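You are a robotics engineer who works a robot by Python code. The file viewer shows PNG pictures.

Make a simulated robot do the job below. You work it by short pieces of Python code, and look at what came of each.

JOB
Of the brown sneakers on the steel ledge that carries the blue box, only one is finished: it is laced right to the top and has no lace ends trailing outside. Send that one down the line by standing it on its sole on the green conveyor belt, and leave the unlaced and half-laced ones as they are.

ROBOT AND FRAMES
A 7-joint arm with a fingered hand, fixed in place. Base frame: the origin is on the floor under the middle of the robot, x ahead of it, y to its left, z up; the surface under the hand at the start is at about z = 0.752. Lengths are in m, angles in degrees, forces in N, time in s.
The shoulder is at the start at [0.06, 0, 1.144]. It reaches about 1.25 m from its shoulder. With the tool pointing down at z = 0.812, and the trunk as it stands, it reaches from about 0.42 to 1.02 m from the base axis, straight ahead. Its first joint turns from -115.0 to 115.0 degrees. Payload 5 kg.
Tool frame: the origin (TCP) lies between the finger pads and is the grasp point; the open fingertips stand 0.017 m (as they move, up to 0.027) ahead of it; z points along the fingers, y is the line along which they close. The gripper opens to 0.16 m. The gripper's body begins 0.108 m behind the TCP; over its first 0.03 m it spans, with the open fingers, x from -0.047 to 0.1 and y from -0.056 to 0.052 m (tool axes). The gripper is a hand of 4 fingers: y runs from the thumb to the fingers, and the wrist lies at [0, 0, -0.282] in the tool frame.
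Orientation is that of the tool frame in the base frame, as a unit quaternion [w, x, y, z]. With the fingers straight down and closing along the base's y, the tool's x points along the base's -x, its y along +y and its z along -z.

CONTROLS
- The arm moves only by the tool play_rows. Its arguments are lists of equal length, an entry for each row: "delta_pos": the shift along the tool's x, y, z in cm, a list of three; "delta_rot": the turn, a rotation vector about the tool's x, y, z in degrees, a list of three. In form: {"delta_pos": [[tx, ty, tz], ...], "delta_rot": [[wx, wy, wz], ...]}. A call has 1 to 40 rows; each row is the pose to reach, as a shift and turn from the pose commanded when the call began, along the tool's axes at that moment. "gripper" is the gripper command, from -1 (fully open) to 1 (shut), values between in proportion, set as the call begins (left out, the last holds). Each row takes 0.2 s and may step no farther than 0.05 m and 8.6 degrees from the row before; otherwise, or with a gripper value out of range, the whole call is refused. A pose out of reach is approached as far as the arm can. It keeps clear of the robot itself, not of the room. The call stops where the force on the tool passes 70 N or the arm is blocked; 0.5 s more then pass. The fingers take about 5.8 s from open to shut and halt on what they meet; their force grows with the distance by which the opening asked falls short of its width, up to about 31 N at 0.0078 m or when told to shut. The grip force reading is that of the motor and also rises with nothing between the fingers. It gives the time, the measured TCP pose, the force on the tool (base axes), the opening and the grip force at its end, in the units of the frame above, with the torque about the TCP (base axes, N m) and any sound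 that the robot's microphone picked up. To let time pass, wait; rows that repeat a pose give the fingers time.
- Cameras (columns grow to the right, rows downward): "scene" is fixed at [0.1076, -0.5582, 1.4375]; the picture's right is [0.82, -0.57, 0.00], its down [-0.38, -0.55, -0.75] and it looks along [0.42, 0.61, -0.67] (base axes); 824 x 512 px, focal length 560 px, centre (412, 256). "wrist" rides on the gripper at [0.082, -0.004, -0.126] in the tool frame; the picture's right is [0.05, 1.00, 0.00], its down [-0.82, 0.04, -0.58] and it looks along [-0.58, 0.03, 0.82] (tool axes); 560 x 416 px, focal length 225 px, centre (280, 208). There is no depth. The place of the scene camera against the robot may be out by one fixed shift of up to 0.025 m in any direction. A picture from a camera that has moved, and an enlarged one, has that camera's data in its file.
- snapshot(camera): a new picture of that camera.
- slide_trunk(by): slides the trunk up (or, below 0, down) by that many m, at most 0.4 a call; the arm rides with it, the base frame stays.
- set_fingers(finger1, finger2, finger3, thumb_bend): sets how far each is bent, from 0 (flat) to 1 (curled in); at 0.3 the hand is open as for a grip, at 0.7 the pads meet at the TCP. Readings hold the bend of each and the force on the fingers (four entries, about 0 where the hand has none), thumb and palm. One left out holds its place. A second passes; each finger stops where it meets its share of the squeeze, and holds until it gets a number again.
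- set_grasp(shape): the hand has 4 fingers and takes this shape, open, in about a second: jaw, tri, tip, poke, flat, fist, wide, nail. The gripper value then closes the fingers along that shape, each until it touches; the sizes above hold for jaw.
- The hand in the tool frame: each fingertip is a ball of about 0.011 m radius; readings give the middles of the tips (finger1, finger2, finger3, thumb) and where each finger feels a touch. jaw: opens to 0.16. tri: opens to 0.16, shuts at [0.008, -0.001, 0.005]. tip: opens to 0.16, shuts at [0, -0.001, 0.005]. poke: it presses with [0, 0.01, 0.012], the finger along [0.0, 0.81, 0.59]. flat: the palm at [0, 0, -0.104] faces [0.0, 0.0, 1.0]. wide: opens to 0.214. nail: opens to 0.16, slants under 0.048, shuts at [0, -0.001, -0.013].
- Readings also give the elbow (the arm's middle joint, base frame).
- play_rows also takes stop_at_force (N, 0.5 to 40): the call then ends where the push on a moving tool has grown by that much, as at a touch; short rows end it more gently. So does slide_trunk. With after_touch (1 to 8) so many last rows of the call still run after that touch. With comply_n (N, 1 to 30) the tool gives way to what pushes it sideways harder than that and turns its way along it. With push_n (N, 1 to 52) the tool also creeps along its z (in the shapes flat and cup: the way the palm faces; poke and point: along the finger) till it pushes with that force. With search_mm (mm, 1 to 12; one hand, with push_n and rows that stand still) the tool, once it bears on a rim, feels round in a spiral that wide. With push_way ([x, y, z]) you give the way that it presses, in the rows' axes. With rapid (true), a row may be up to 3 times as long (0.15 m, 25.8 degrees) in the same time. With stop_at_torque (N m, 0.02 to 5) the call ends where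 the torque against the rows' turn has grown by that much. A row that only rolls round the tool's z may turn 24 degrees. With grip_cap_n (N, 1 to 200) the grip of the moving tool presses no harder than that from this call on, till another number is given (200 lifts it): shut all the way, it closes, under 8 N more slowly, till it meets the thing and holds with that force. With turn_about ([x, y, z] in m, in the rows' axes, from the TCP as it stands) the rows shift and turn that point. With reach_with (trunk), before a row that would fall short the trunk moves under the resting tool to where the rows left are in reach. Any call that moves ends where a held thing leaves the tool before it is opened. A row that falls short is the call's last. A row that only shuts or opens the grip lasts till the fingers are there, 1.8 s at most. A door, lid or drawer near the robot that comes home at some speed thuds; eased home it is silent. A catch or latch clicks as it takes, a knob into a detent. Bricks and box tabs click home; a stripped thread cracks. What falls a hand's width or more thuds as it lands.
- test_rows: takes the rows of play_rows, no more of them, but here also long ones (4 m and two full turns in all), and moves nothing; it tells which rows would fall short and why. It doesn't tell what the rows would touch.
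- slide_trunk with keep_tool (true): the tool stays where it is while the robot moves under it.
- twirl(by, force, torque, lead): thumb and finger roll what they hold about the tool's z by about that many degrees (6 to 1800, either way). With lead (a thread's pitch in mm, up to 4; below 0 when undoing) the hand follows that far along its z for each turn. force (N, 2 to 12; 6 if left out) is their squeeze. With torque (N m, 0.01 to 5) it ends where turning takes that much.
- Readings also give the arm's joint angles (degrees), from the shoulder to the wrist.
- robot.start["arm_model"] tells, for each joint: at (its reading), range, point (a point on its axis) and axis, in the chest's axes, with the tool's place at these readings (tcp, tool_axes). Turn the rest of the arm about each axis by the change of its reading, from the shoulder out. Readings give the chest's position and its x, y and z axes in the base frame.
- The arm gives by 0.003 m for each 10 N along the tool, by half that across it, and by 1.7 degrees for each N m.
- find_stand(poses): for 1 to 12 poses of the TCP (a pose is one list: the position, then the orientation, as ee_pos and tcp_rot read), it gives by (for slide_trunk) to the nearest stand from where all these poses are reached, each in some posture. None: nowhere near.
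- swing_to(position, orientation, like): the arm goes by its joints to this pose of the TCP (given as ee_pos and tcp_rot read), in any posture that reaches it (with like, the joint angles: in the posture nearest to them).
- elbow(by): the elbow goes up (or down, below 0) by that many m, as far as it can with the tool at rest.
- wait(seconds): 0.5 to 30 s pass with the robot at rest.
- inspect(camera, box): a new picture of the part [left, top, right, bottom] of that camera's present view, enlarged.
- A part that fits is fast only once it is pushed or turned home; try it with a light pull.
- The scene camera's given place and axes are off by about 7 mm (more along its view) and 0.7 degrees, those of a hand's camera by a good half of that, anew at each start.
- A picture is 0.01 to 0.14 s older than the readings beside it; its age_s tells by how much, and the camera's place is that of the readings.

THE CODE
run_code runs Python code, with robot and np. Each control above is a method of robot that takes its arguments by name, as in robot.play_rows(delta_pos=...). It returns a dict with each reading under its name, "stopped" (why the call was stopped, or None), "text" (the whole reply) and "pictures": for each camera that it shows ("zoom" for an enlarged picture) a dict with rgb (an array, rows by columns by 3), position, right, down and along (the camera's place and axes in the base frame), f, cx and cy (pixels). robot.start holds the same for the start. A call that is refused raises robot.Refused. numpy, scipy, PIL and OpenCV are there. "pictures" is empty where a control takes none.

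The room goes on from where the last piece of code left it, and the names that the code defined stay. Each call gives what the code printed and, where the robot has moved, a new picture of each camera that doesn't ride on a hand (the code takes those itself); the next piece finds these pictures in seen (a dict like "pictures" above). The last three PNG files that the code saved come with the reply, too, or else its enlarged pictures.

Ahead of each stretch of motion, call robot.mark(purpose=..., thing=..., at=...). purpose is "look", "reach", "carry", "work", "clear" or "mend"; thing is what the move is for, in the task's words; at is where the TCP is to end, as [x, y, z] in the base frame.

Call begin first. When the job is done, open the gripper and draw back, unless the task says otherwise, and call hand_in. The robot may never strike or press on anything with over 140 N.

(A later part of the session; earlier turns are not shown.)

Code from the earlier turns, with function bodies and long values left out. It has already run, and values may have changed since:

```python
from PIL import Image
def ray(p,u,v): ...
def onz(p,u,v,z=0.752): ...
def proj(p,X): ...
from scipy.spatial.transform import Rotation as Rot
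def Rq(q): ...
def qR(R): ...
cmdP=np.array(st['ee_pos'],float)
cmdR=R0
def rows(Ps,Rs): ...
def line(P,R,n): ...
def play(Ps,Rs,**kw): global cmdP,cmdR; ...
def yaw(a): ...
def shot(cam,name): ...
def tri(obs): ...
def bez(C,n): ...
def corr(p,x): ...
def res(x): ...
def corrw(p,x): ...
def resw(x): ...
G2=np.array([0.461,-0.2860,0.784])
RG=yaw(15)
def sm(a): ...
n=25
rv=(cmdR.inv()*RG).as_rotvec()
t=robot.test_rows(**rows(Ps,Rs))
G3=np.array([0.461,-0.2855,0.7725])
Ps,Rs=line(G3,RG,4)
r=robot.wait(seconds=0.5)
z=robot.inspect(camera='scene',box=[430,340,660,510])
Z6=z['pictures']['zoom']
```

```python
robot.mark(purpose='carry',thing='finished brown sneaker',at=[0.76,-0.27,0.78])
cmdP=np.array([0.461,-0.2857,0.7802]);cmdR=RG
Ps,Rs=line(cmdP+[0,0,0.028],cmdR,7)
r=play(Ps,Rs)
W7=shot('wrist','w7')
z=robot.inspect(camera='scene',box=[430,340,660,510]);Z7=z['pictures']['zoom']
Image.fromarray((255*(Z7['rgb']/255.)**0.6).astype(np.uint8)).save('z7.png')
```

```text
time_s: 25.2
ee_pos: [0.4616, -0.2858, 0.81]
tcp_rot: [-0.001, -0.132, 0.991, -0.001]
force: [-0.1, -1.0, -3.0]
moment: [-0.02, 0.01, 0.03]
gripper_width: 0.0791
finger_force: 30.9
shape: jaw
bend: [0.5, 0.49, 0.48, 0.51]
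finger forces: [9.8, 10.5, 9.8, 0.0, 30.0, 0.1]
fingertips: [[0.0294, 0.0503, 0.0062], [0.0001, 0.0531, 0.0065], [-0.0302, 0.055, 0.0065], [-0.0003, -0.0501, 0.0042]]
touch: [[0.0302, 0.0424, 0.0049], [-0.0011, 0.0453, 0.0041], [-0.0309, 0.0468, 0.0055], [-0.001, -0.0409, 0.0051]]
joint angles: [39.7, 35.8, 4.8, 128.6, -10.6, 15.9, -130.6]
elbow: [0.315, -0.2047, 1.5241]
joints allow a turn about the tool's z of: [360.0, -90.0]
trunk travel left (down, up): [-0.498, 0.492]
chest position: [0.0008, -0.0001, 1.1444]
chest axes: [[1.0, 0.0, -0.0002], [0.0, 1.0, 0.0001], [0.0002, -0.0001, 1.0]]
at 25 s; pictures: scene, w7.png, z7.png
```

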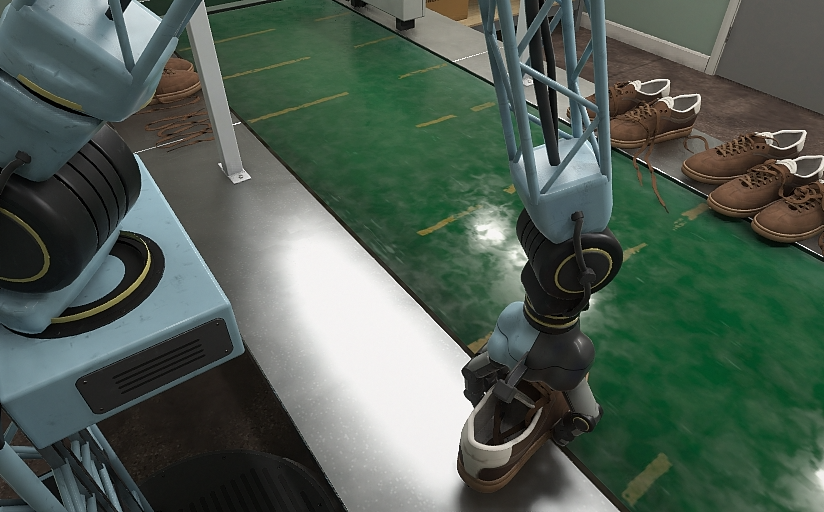

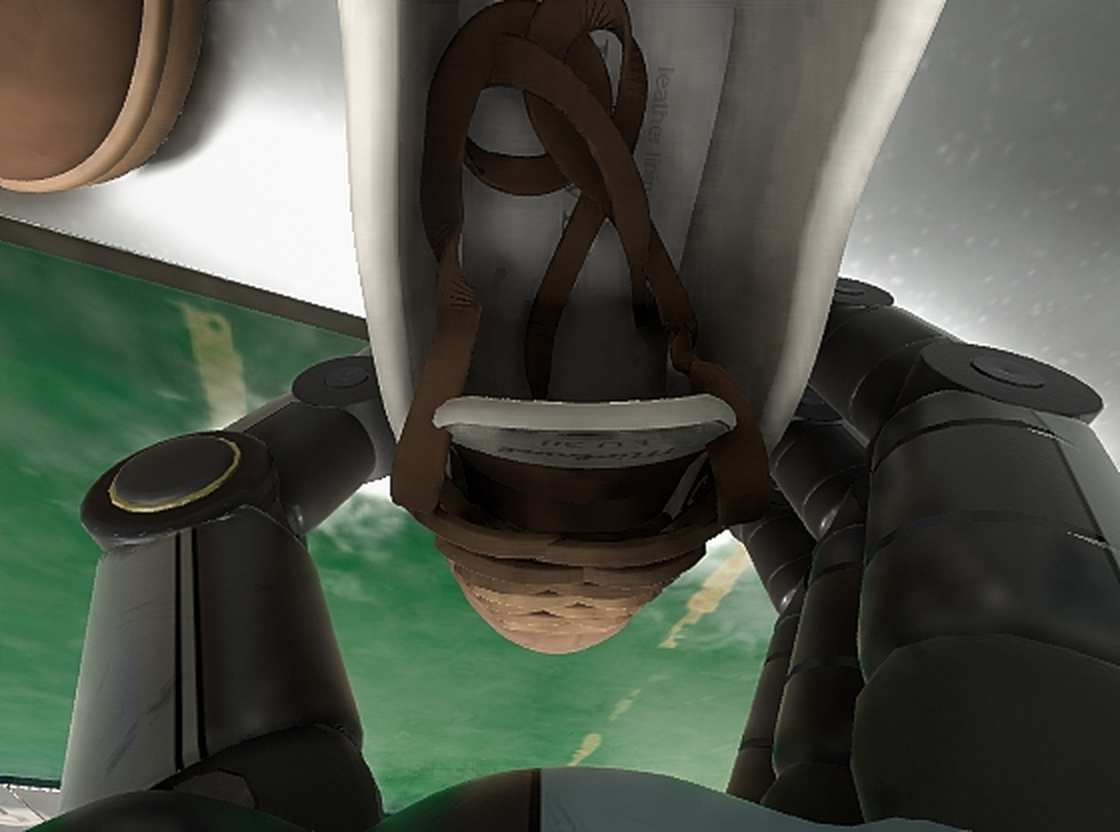

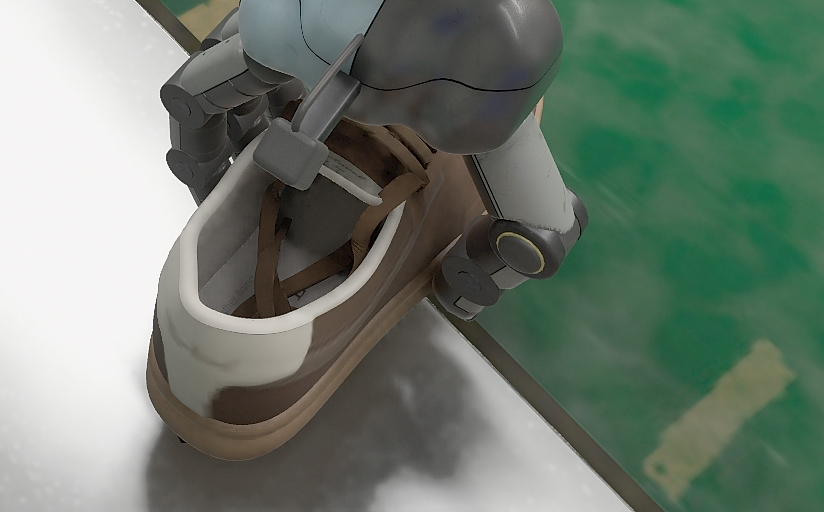

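```python
z=robot.inspect(camera='scene',box=[435,415,555,500]);Z8=z['pictures']['zoom']
Image.fromarray((255*(Z8['rgb']/255.)**0.6).astype(np.uint8)).resize((1648,1024),Image.LANCZOS).save('z8.png')
z=robot.inspect(camera='wrist',box=[170,0,400,200]);Z9=z['pictures']['zoom']
Image.fromarray((255*(Z9['rgb']/255.)**0.5).astype(np.uint8)).resize((1120,832),Image.LANCZOS).save('z9.png')
```

```text
at 25 s; pictures: z8.png, z9.png
```

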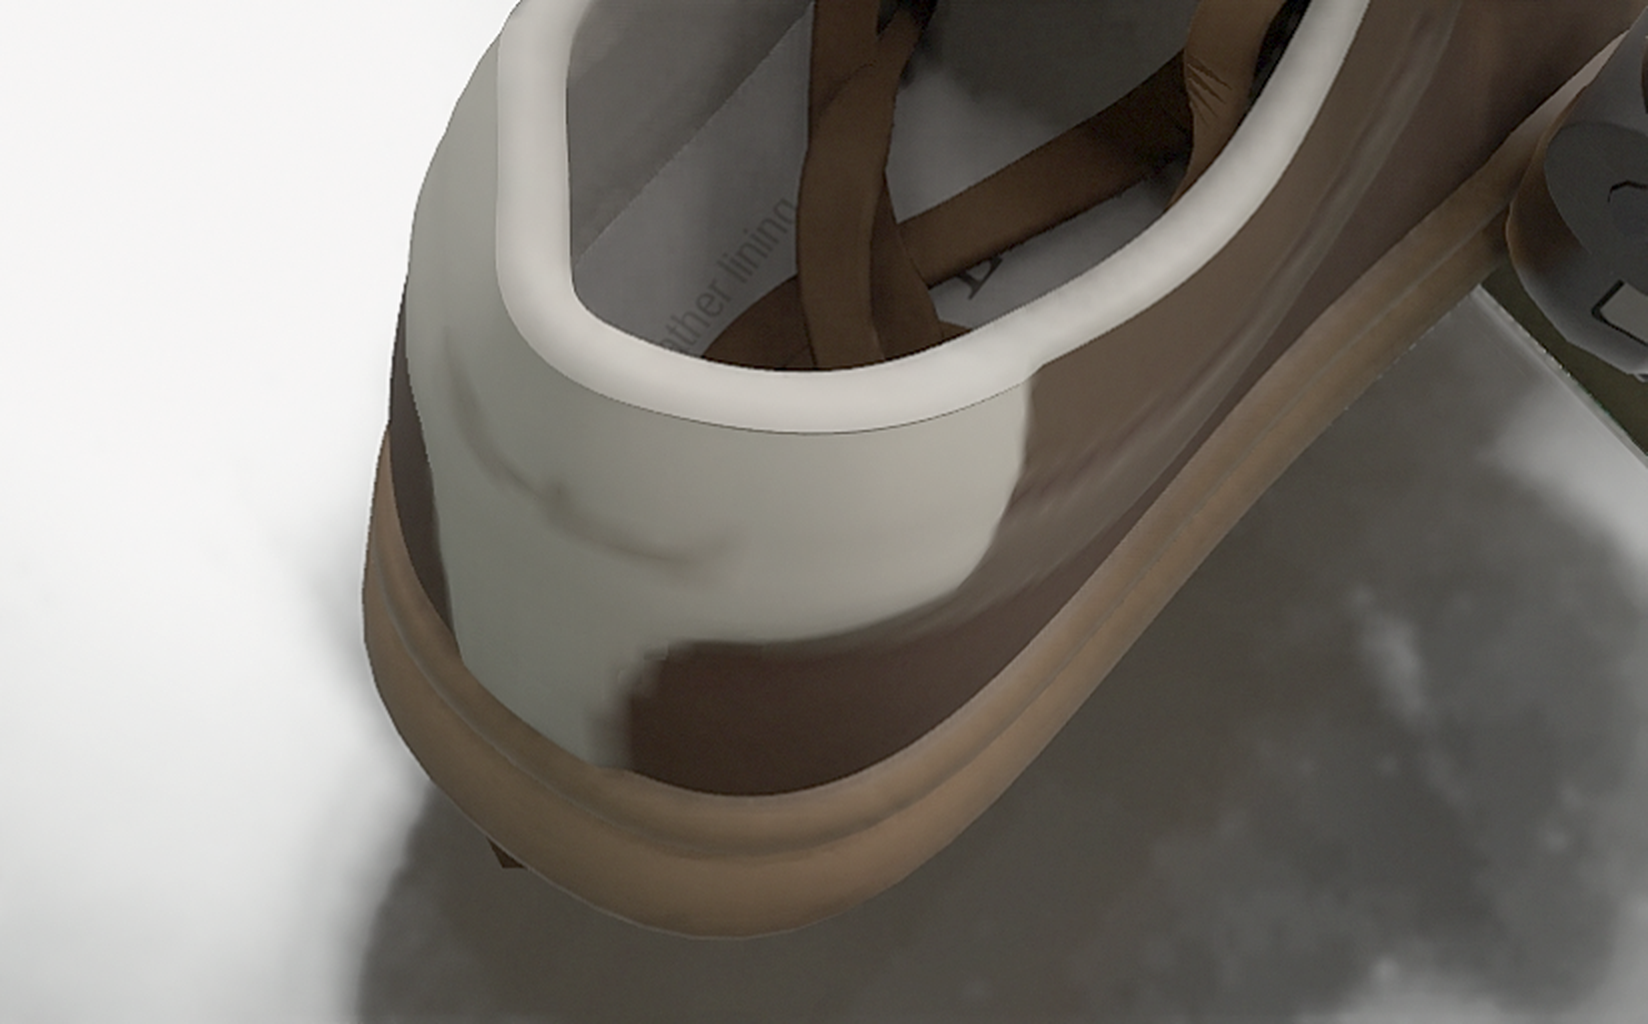

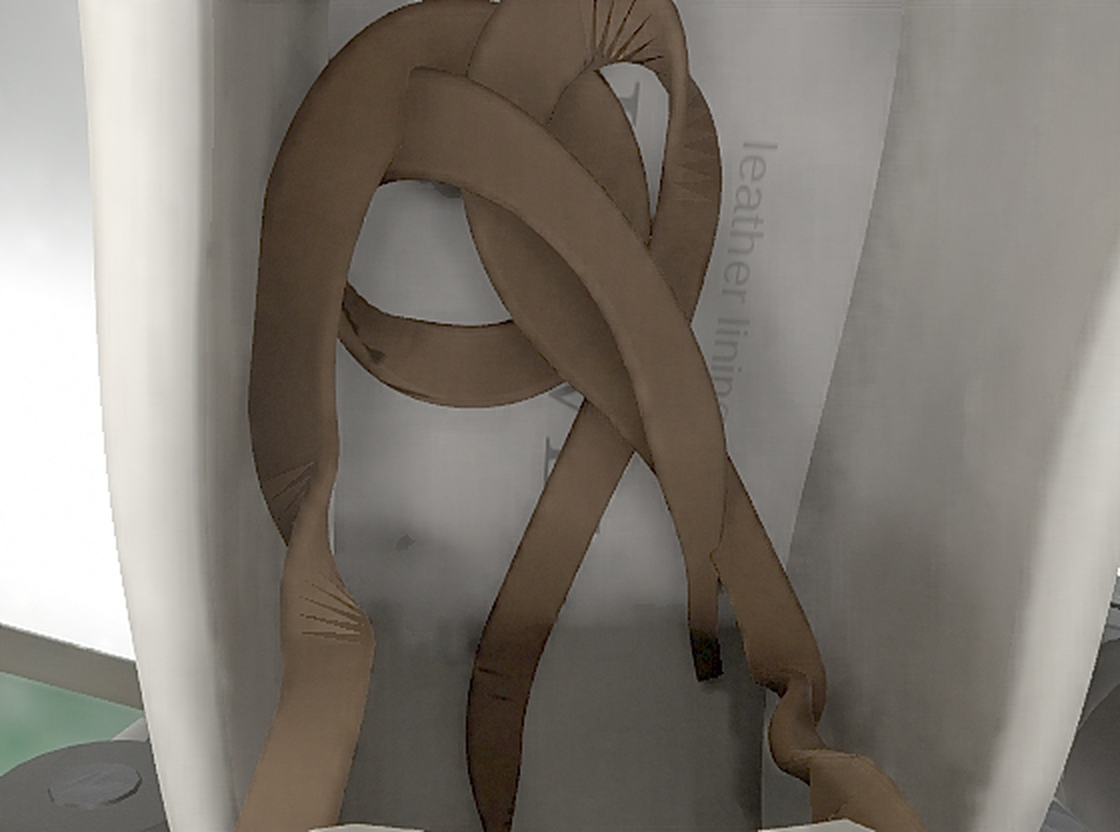

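```python
D=np.array([0.77,-0.26,0.789])
Ps=bez([cmdP,cmdP+[0.05,0.004,0.025],D+[-0.02,0,0.05],D],16);Rs=[cmdR]*len(Ps)
t=robot.test_rows(**rows(Ps,Rs));print(t['text'])
if 'every row is in reach' in t['text']:
    robot.mark(purpose='carry',thing='finished brown sneaker',at=[0.77,-0.26,0.775])
    r=play(Ps,Rs)
    if not r['stopped']:
        Ps=[cmdP+[0,0,-0.0025*(i+1)] for i in range(10)]
        r=play(Ps,[cmdR]*10,stop_at_force=3.5)
    W8=shot('wrist','w8')
    z=robot.inspect(camera='scene',box=[590,230,824,400]);Z10=z['pictures']['zoom']
    Image.fromarray((255*(Z10['rgb']/255.)**0.7).astype(np.uint8)).save('z10.png')
```

```text
every row is in reach
fingertips at the last pose, as now bent (base frame): [[0.727, -0.22, 0.784], [0.756, -0.209, 0.784], [0.784, -0.2, 0.784], [0.782, -0.309, 0.786]]
time_s: 28.8
ee_pos: [0.7675, -0.2606, 0.7903]
tcp_rot: [-0.002, -0.131, 0.991, 0.0]
force: [0.5, 0.0, -2.9]
moment: [0.02, -0.02, -0.01]
gripper_width: 0.0797
finger_force: 30.7
shape: jaw
bend: [0.5, 0.49, 0.48, 0.51]
finger forces: [9.9, 10.6, 9.8, 0.0, 29.8, 0.0]
fingertips: [[0.0294, 0.0503, 0.0062], [0.0001, 0.0531, 0.0065], [-0.0302, 0.055, 0.0065], [-0.0003, -0.0501, 0.0042]]
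touch: [[0.0298, 0.0427, 0.0048], [-0.001, 0.0452, 0.0053], [-0.0308, 0.047, 0.0061], [-0.0012, -0.0412, 0.004]]
joint angles: [24.0, 54.2, 5.8, 86.6, -7.5, 39.7, -119.8]
elbow: [0.4545, -0.173, 1.3987]
joints allow a turn about the tool's z of: [340.0, -90.0]
trunk travel left (down, up): [-0.498, 0.492]
chest position: [0.0, 0.0011, 1.1426]
chest axes: [[1.0, 0.0, -0.0002], [0.0, 1.0, 0.0001], [0.0002, -0.0001, 1.0]]
time_s: 31.2
ee_pos: [0.7682, -0.2611, 0.773]
tcp_rot: [0.0, -0.132, 0.991, -0.001]
force: [0.1, 0.5, -2.0]
moment: [0.01, -0.01, 0.0]
gripper_width: 0.0797
finger_force: 30.8
shape: jaw
bend: [0.5, 0.49, 0.48, 0.51]
finger forces: [10.0, 10.9, 9.7, 0.0, 30.3, 0.1]
fingertips: [[0.0294, 0.0503, 0.0062], [0.0001, 0.0531, 0.0065], [-0.0302, 0.055, 0.0065], [-0.0003, -0.0501, 0.0042]]
touch: [[0.0294, 0.0428, 0.0044], [-0.0013, 0.0446, 0.005], [-0.0318, 0.0474, 0.0053], [-0.0007, -0.0413, 0.0042]]
joint angles: [24.0, 55.8, 5.8, 86.1, -7.8, 38.5, -119.6]
elbow: [0.4598, -0.1746, 1.3881]
joints allow a turn about the tool's z of: [340.0, -90.0]
trunk travel left (down, up): [-0.498, 0.492]
chest position: [0.0, 0.0012, 1.1426]
chest axes: [[1.0, 0.0, -0.0002], [0.0, 1.0, 0.0001], [0.0002, -0.0001, 1.0]]
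stopped in row 9: the force on the tool changed by as much as was asked; the commanded pose now lies on the row's line, as far along as the tool got
at 31 s; pictures: scene, w8.png, z10.png
```

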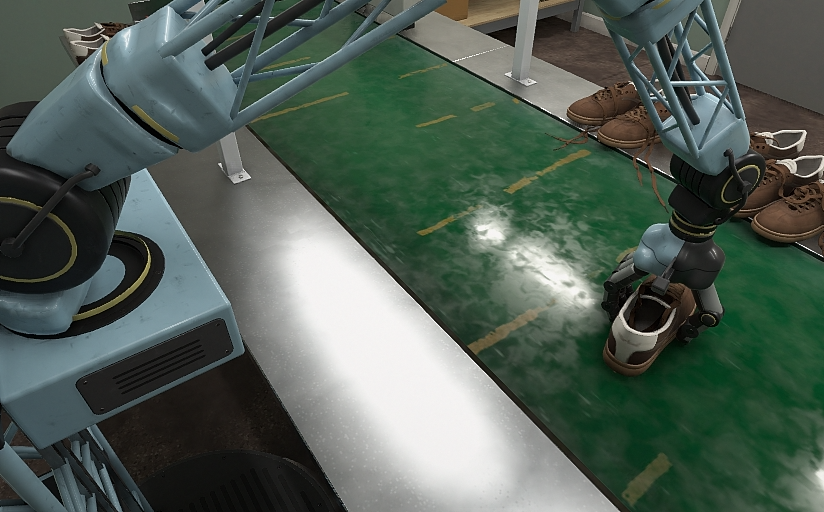

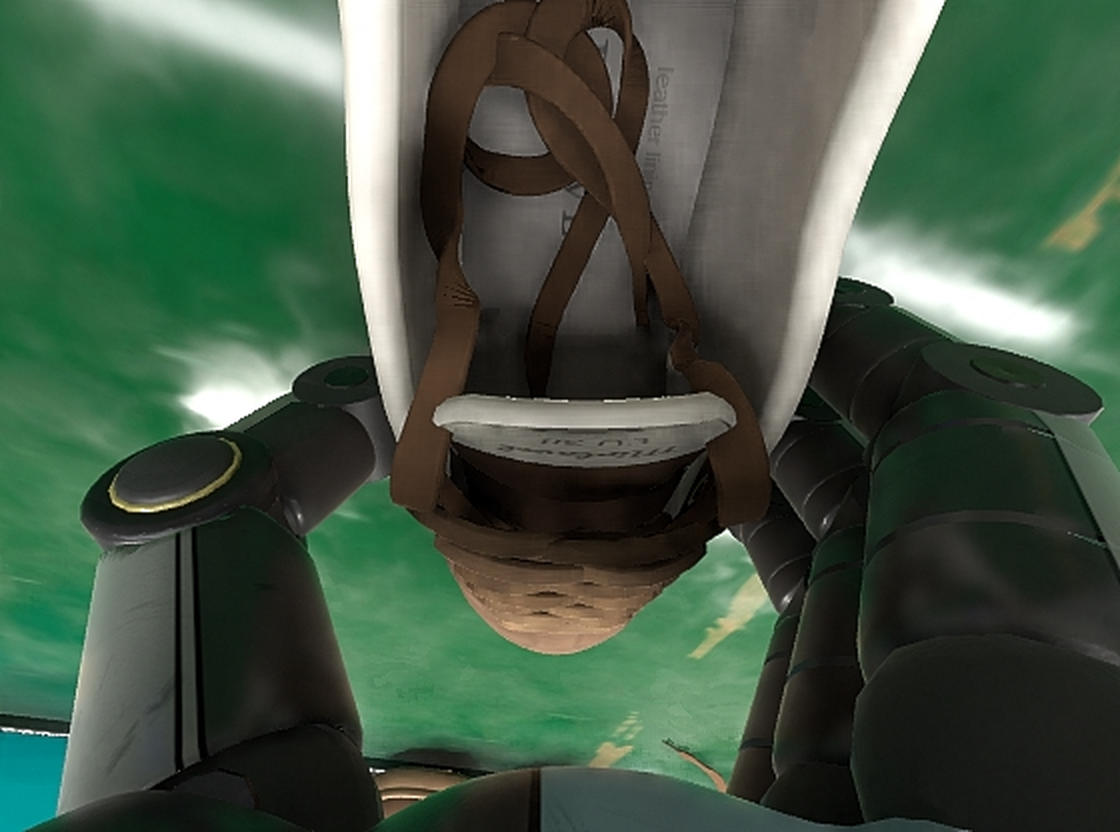

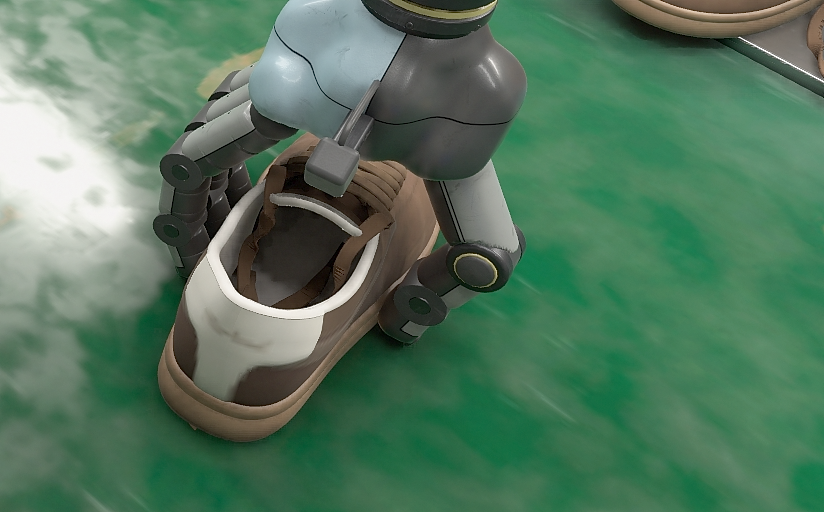

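```python
U=cmdP+[0,0,0.21]
robot.mark(purpose='clear',thing='finished brown sneaker',at=U.tolist())
r=play([cmdP],[cmdR],gripper=-0.45)
if r['gripper_width']>0.105:
    Ps,Rs=line(U,cmdR,11)
    r=play(Ps,Rs,gripper=-1)
W9=shot('wrist','w9')
z=robot.inspect(camera='scene',box=[570,240,780,390]);Z11=z['pictures']['zoom']
Image.fromarray((255*(Z11['rgb']/255.)**0.7).astype(np.uint8)).save('z11.png')
```

```text
time_s: 33.0
ee_pos: [0.7692, -0.2597, 0.7716]
tcp_rot: [-0.001, -0.132, 0.991, 0.0]
force: [-0.1, 0.2, 0.1]
mean force: [-0.59, -0.36, 0.02]
moment: [0.01, 0.0, 0.0]
gripper_width: 0.1167
finger_force: 0.1
shape: jaw
bend: [0.41, 0.41, 0.4, 0.41]
finger forces: [0.1, 0.0, 0.1, 0.1, 0.1, 0.1]
fingertips: [[0.03, 0.0682, 0.006], [0.0006, 0.0682, 0.0059], [-0.0296, 0.07, 0.006], [-0.0005, -0.0697, 0.0044]]
joint angles: [23.9, 55.9, 5.8, 86.0, -7.8, 38.6, -119.6]
elbow: [0.4609, -0.1721, 1.3868]
joints allow a turn about the tool's z of: [340.0, -90.0]
trunk travel left (down, up): [-0.498, 0.492]
chest position: [-0.0001, 0.0012, 1.1427]
chest axes: [[1.0, 0.0, -0.0001], [0.0, 1.0, 0.0001], [0.0001, -0.0001, 1.0]]
time_s: 35.5
ee_pos: [0.7697, -0.2612, 0.9823]
tcp_rot: [0.0, -0.132, 0.991, -0.001]
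force: [0.2, -0.3, 0.4]
moment: [-0.01, 0.01, -0.05]
gripper_width: 0.1594
finger_force: 0.0
shape: jaw
bend: [0.3, 0.3, 0.3, 0.3]
finger forces: [0.0, 0.1, 0.0, 0.0, 0.0, 0.1]
fingertips: [[0.0298, 0.0914, 0.0059], [-0.0003, 0.0897, 0.006], [-0.0301, 0.0911, 0.0065], [-0.0005, -0.0929, 0.0042]]
joint angles: [25.2, 40.5, 7.7, 84.9, -6.1, 54.9, -120.9]
elbow: [0.3844, -0.1422, 1.4955]
joints allow a turn about the tool's z of: [340.0, -80.0]
trunk travel left (down, up): [-0.498, 0.492]
chest position: [0.0, 0.0012, 1.1426]
chest axes: [[1.0, 0.0, -0.0001], [0.0, 1.0, 0.0001], [0.0001, -0.0001, 1.0]]
at 36 s; pictures: scene, w9.png, z11.png
```

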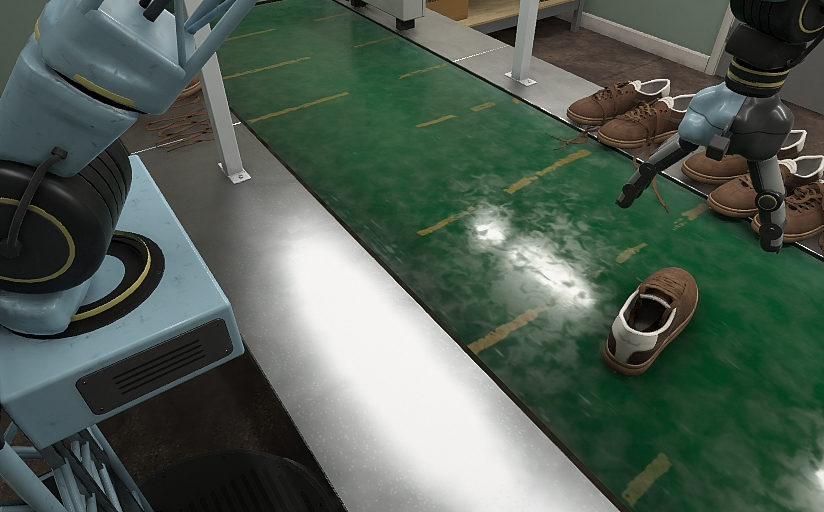

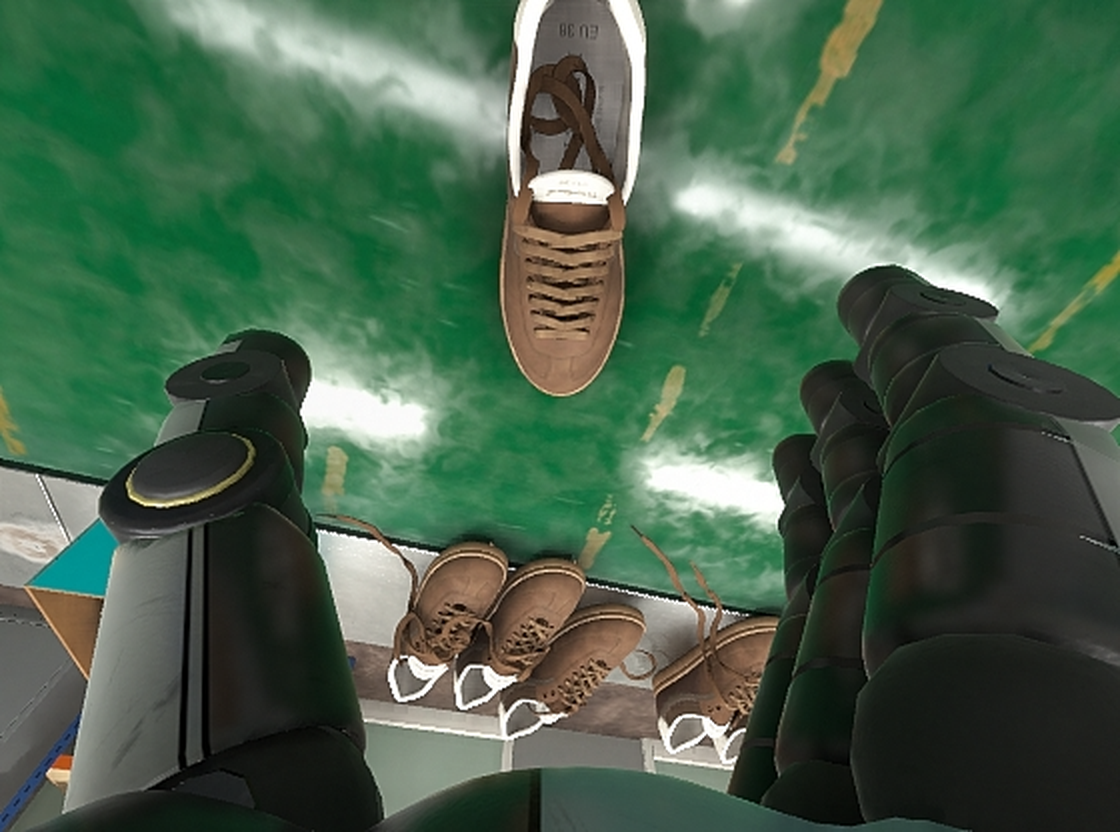

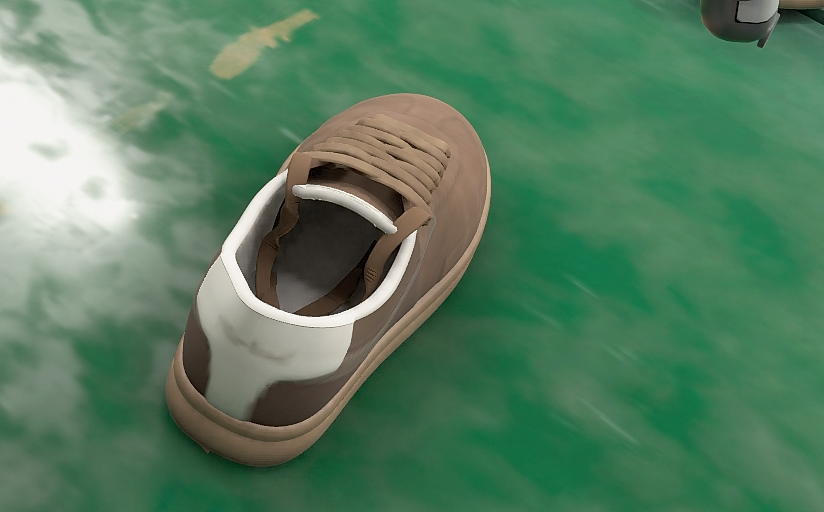

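Request:
hand_in()

```text
Handed in.
```

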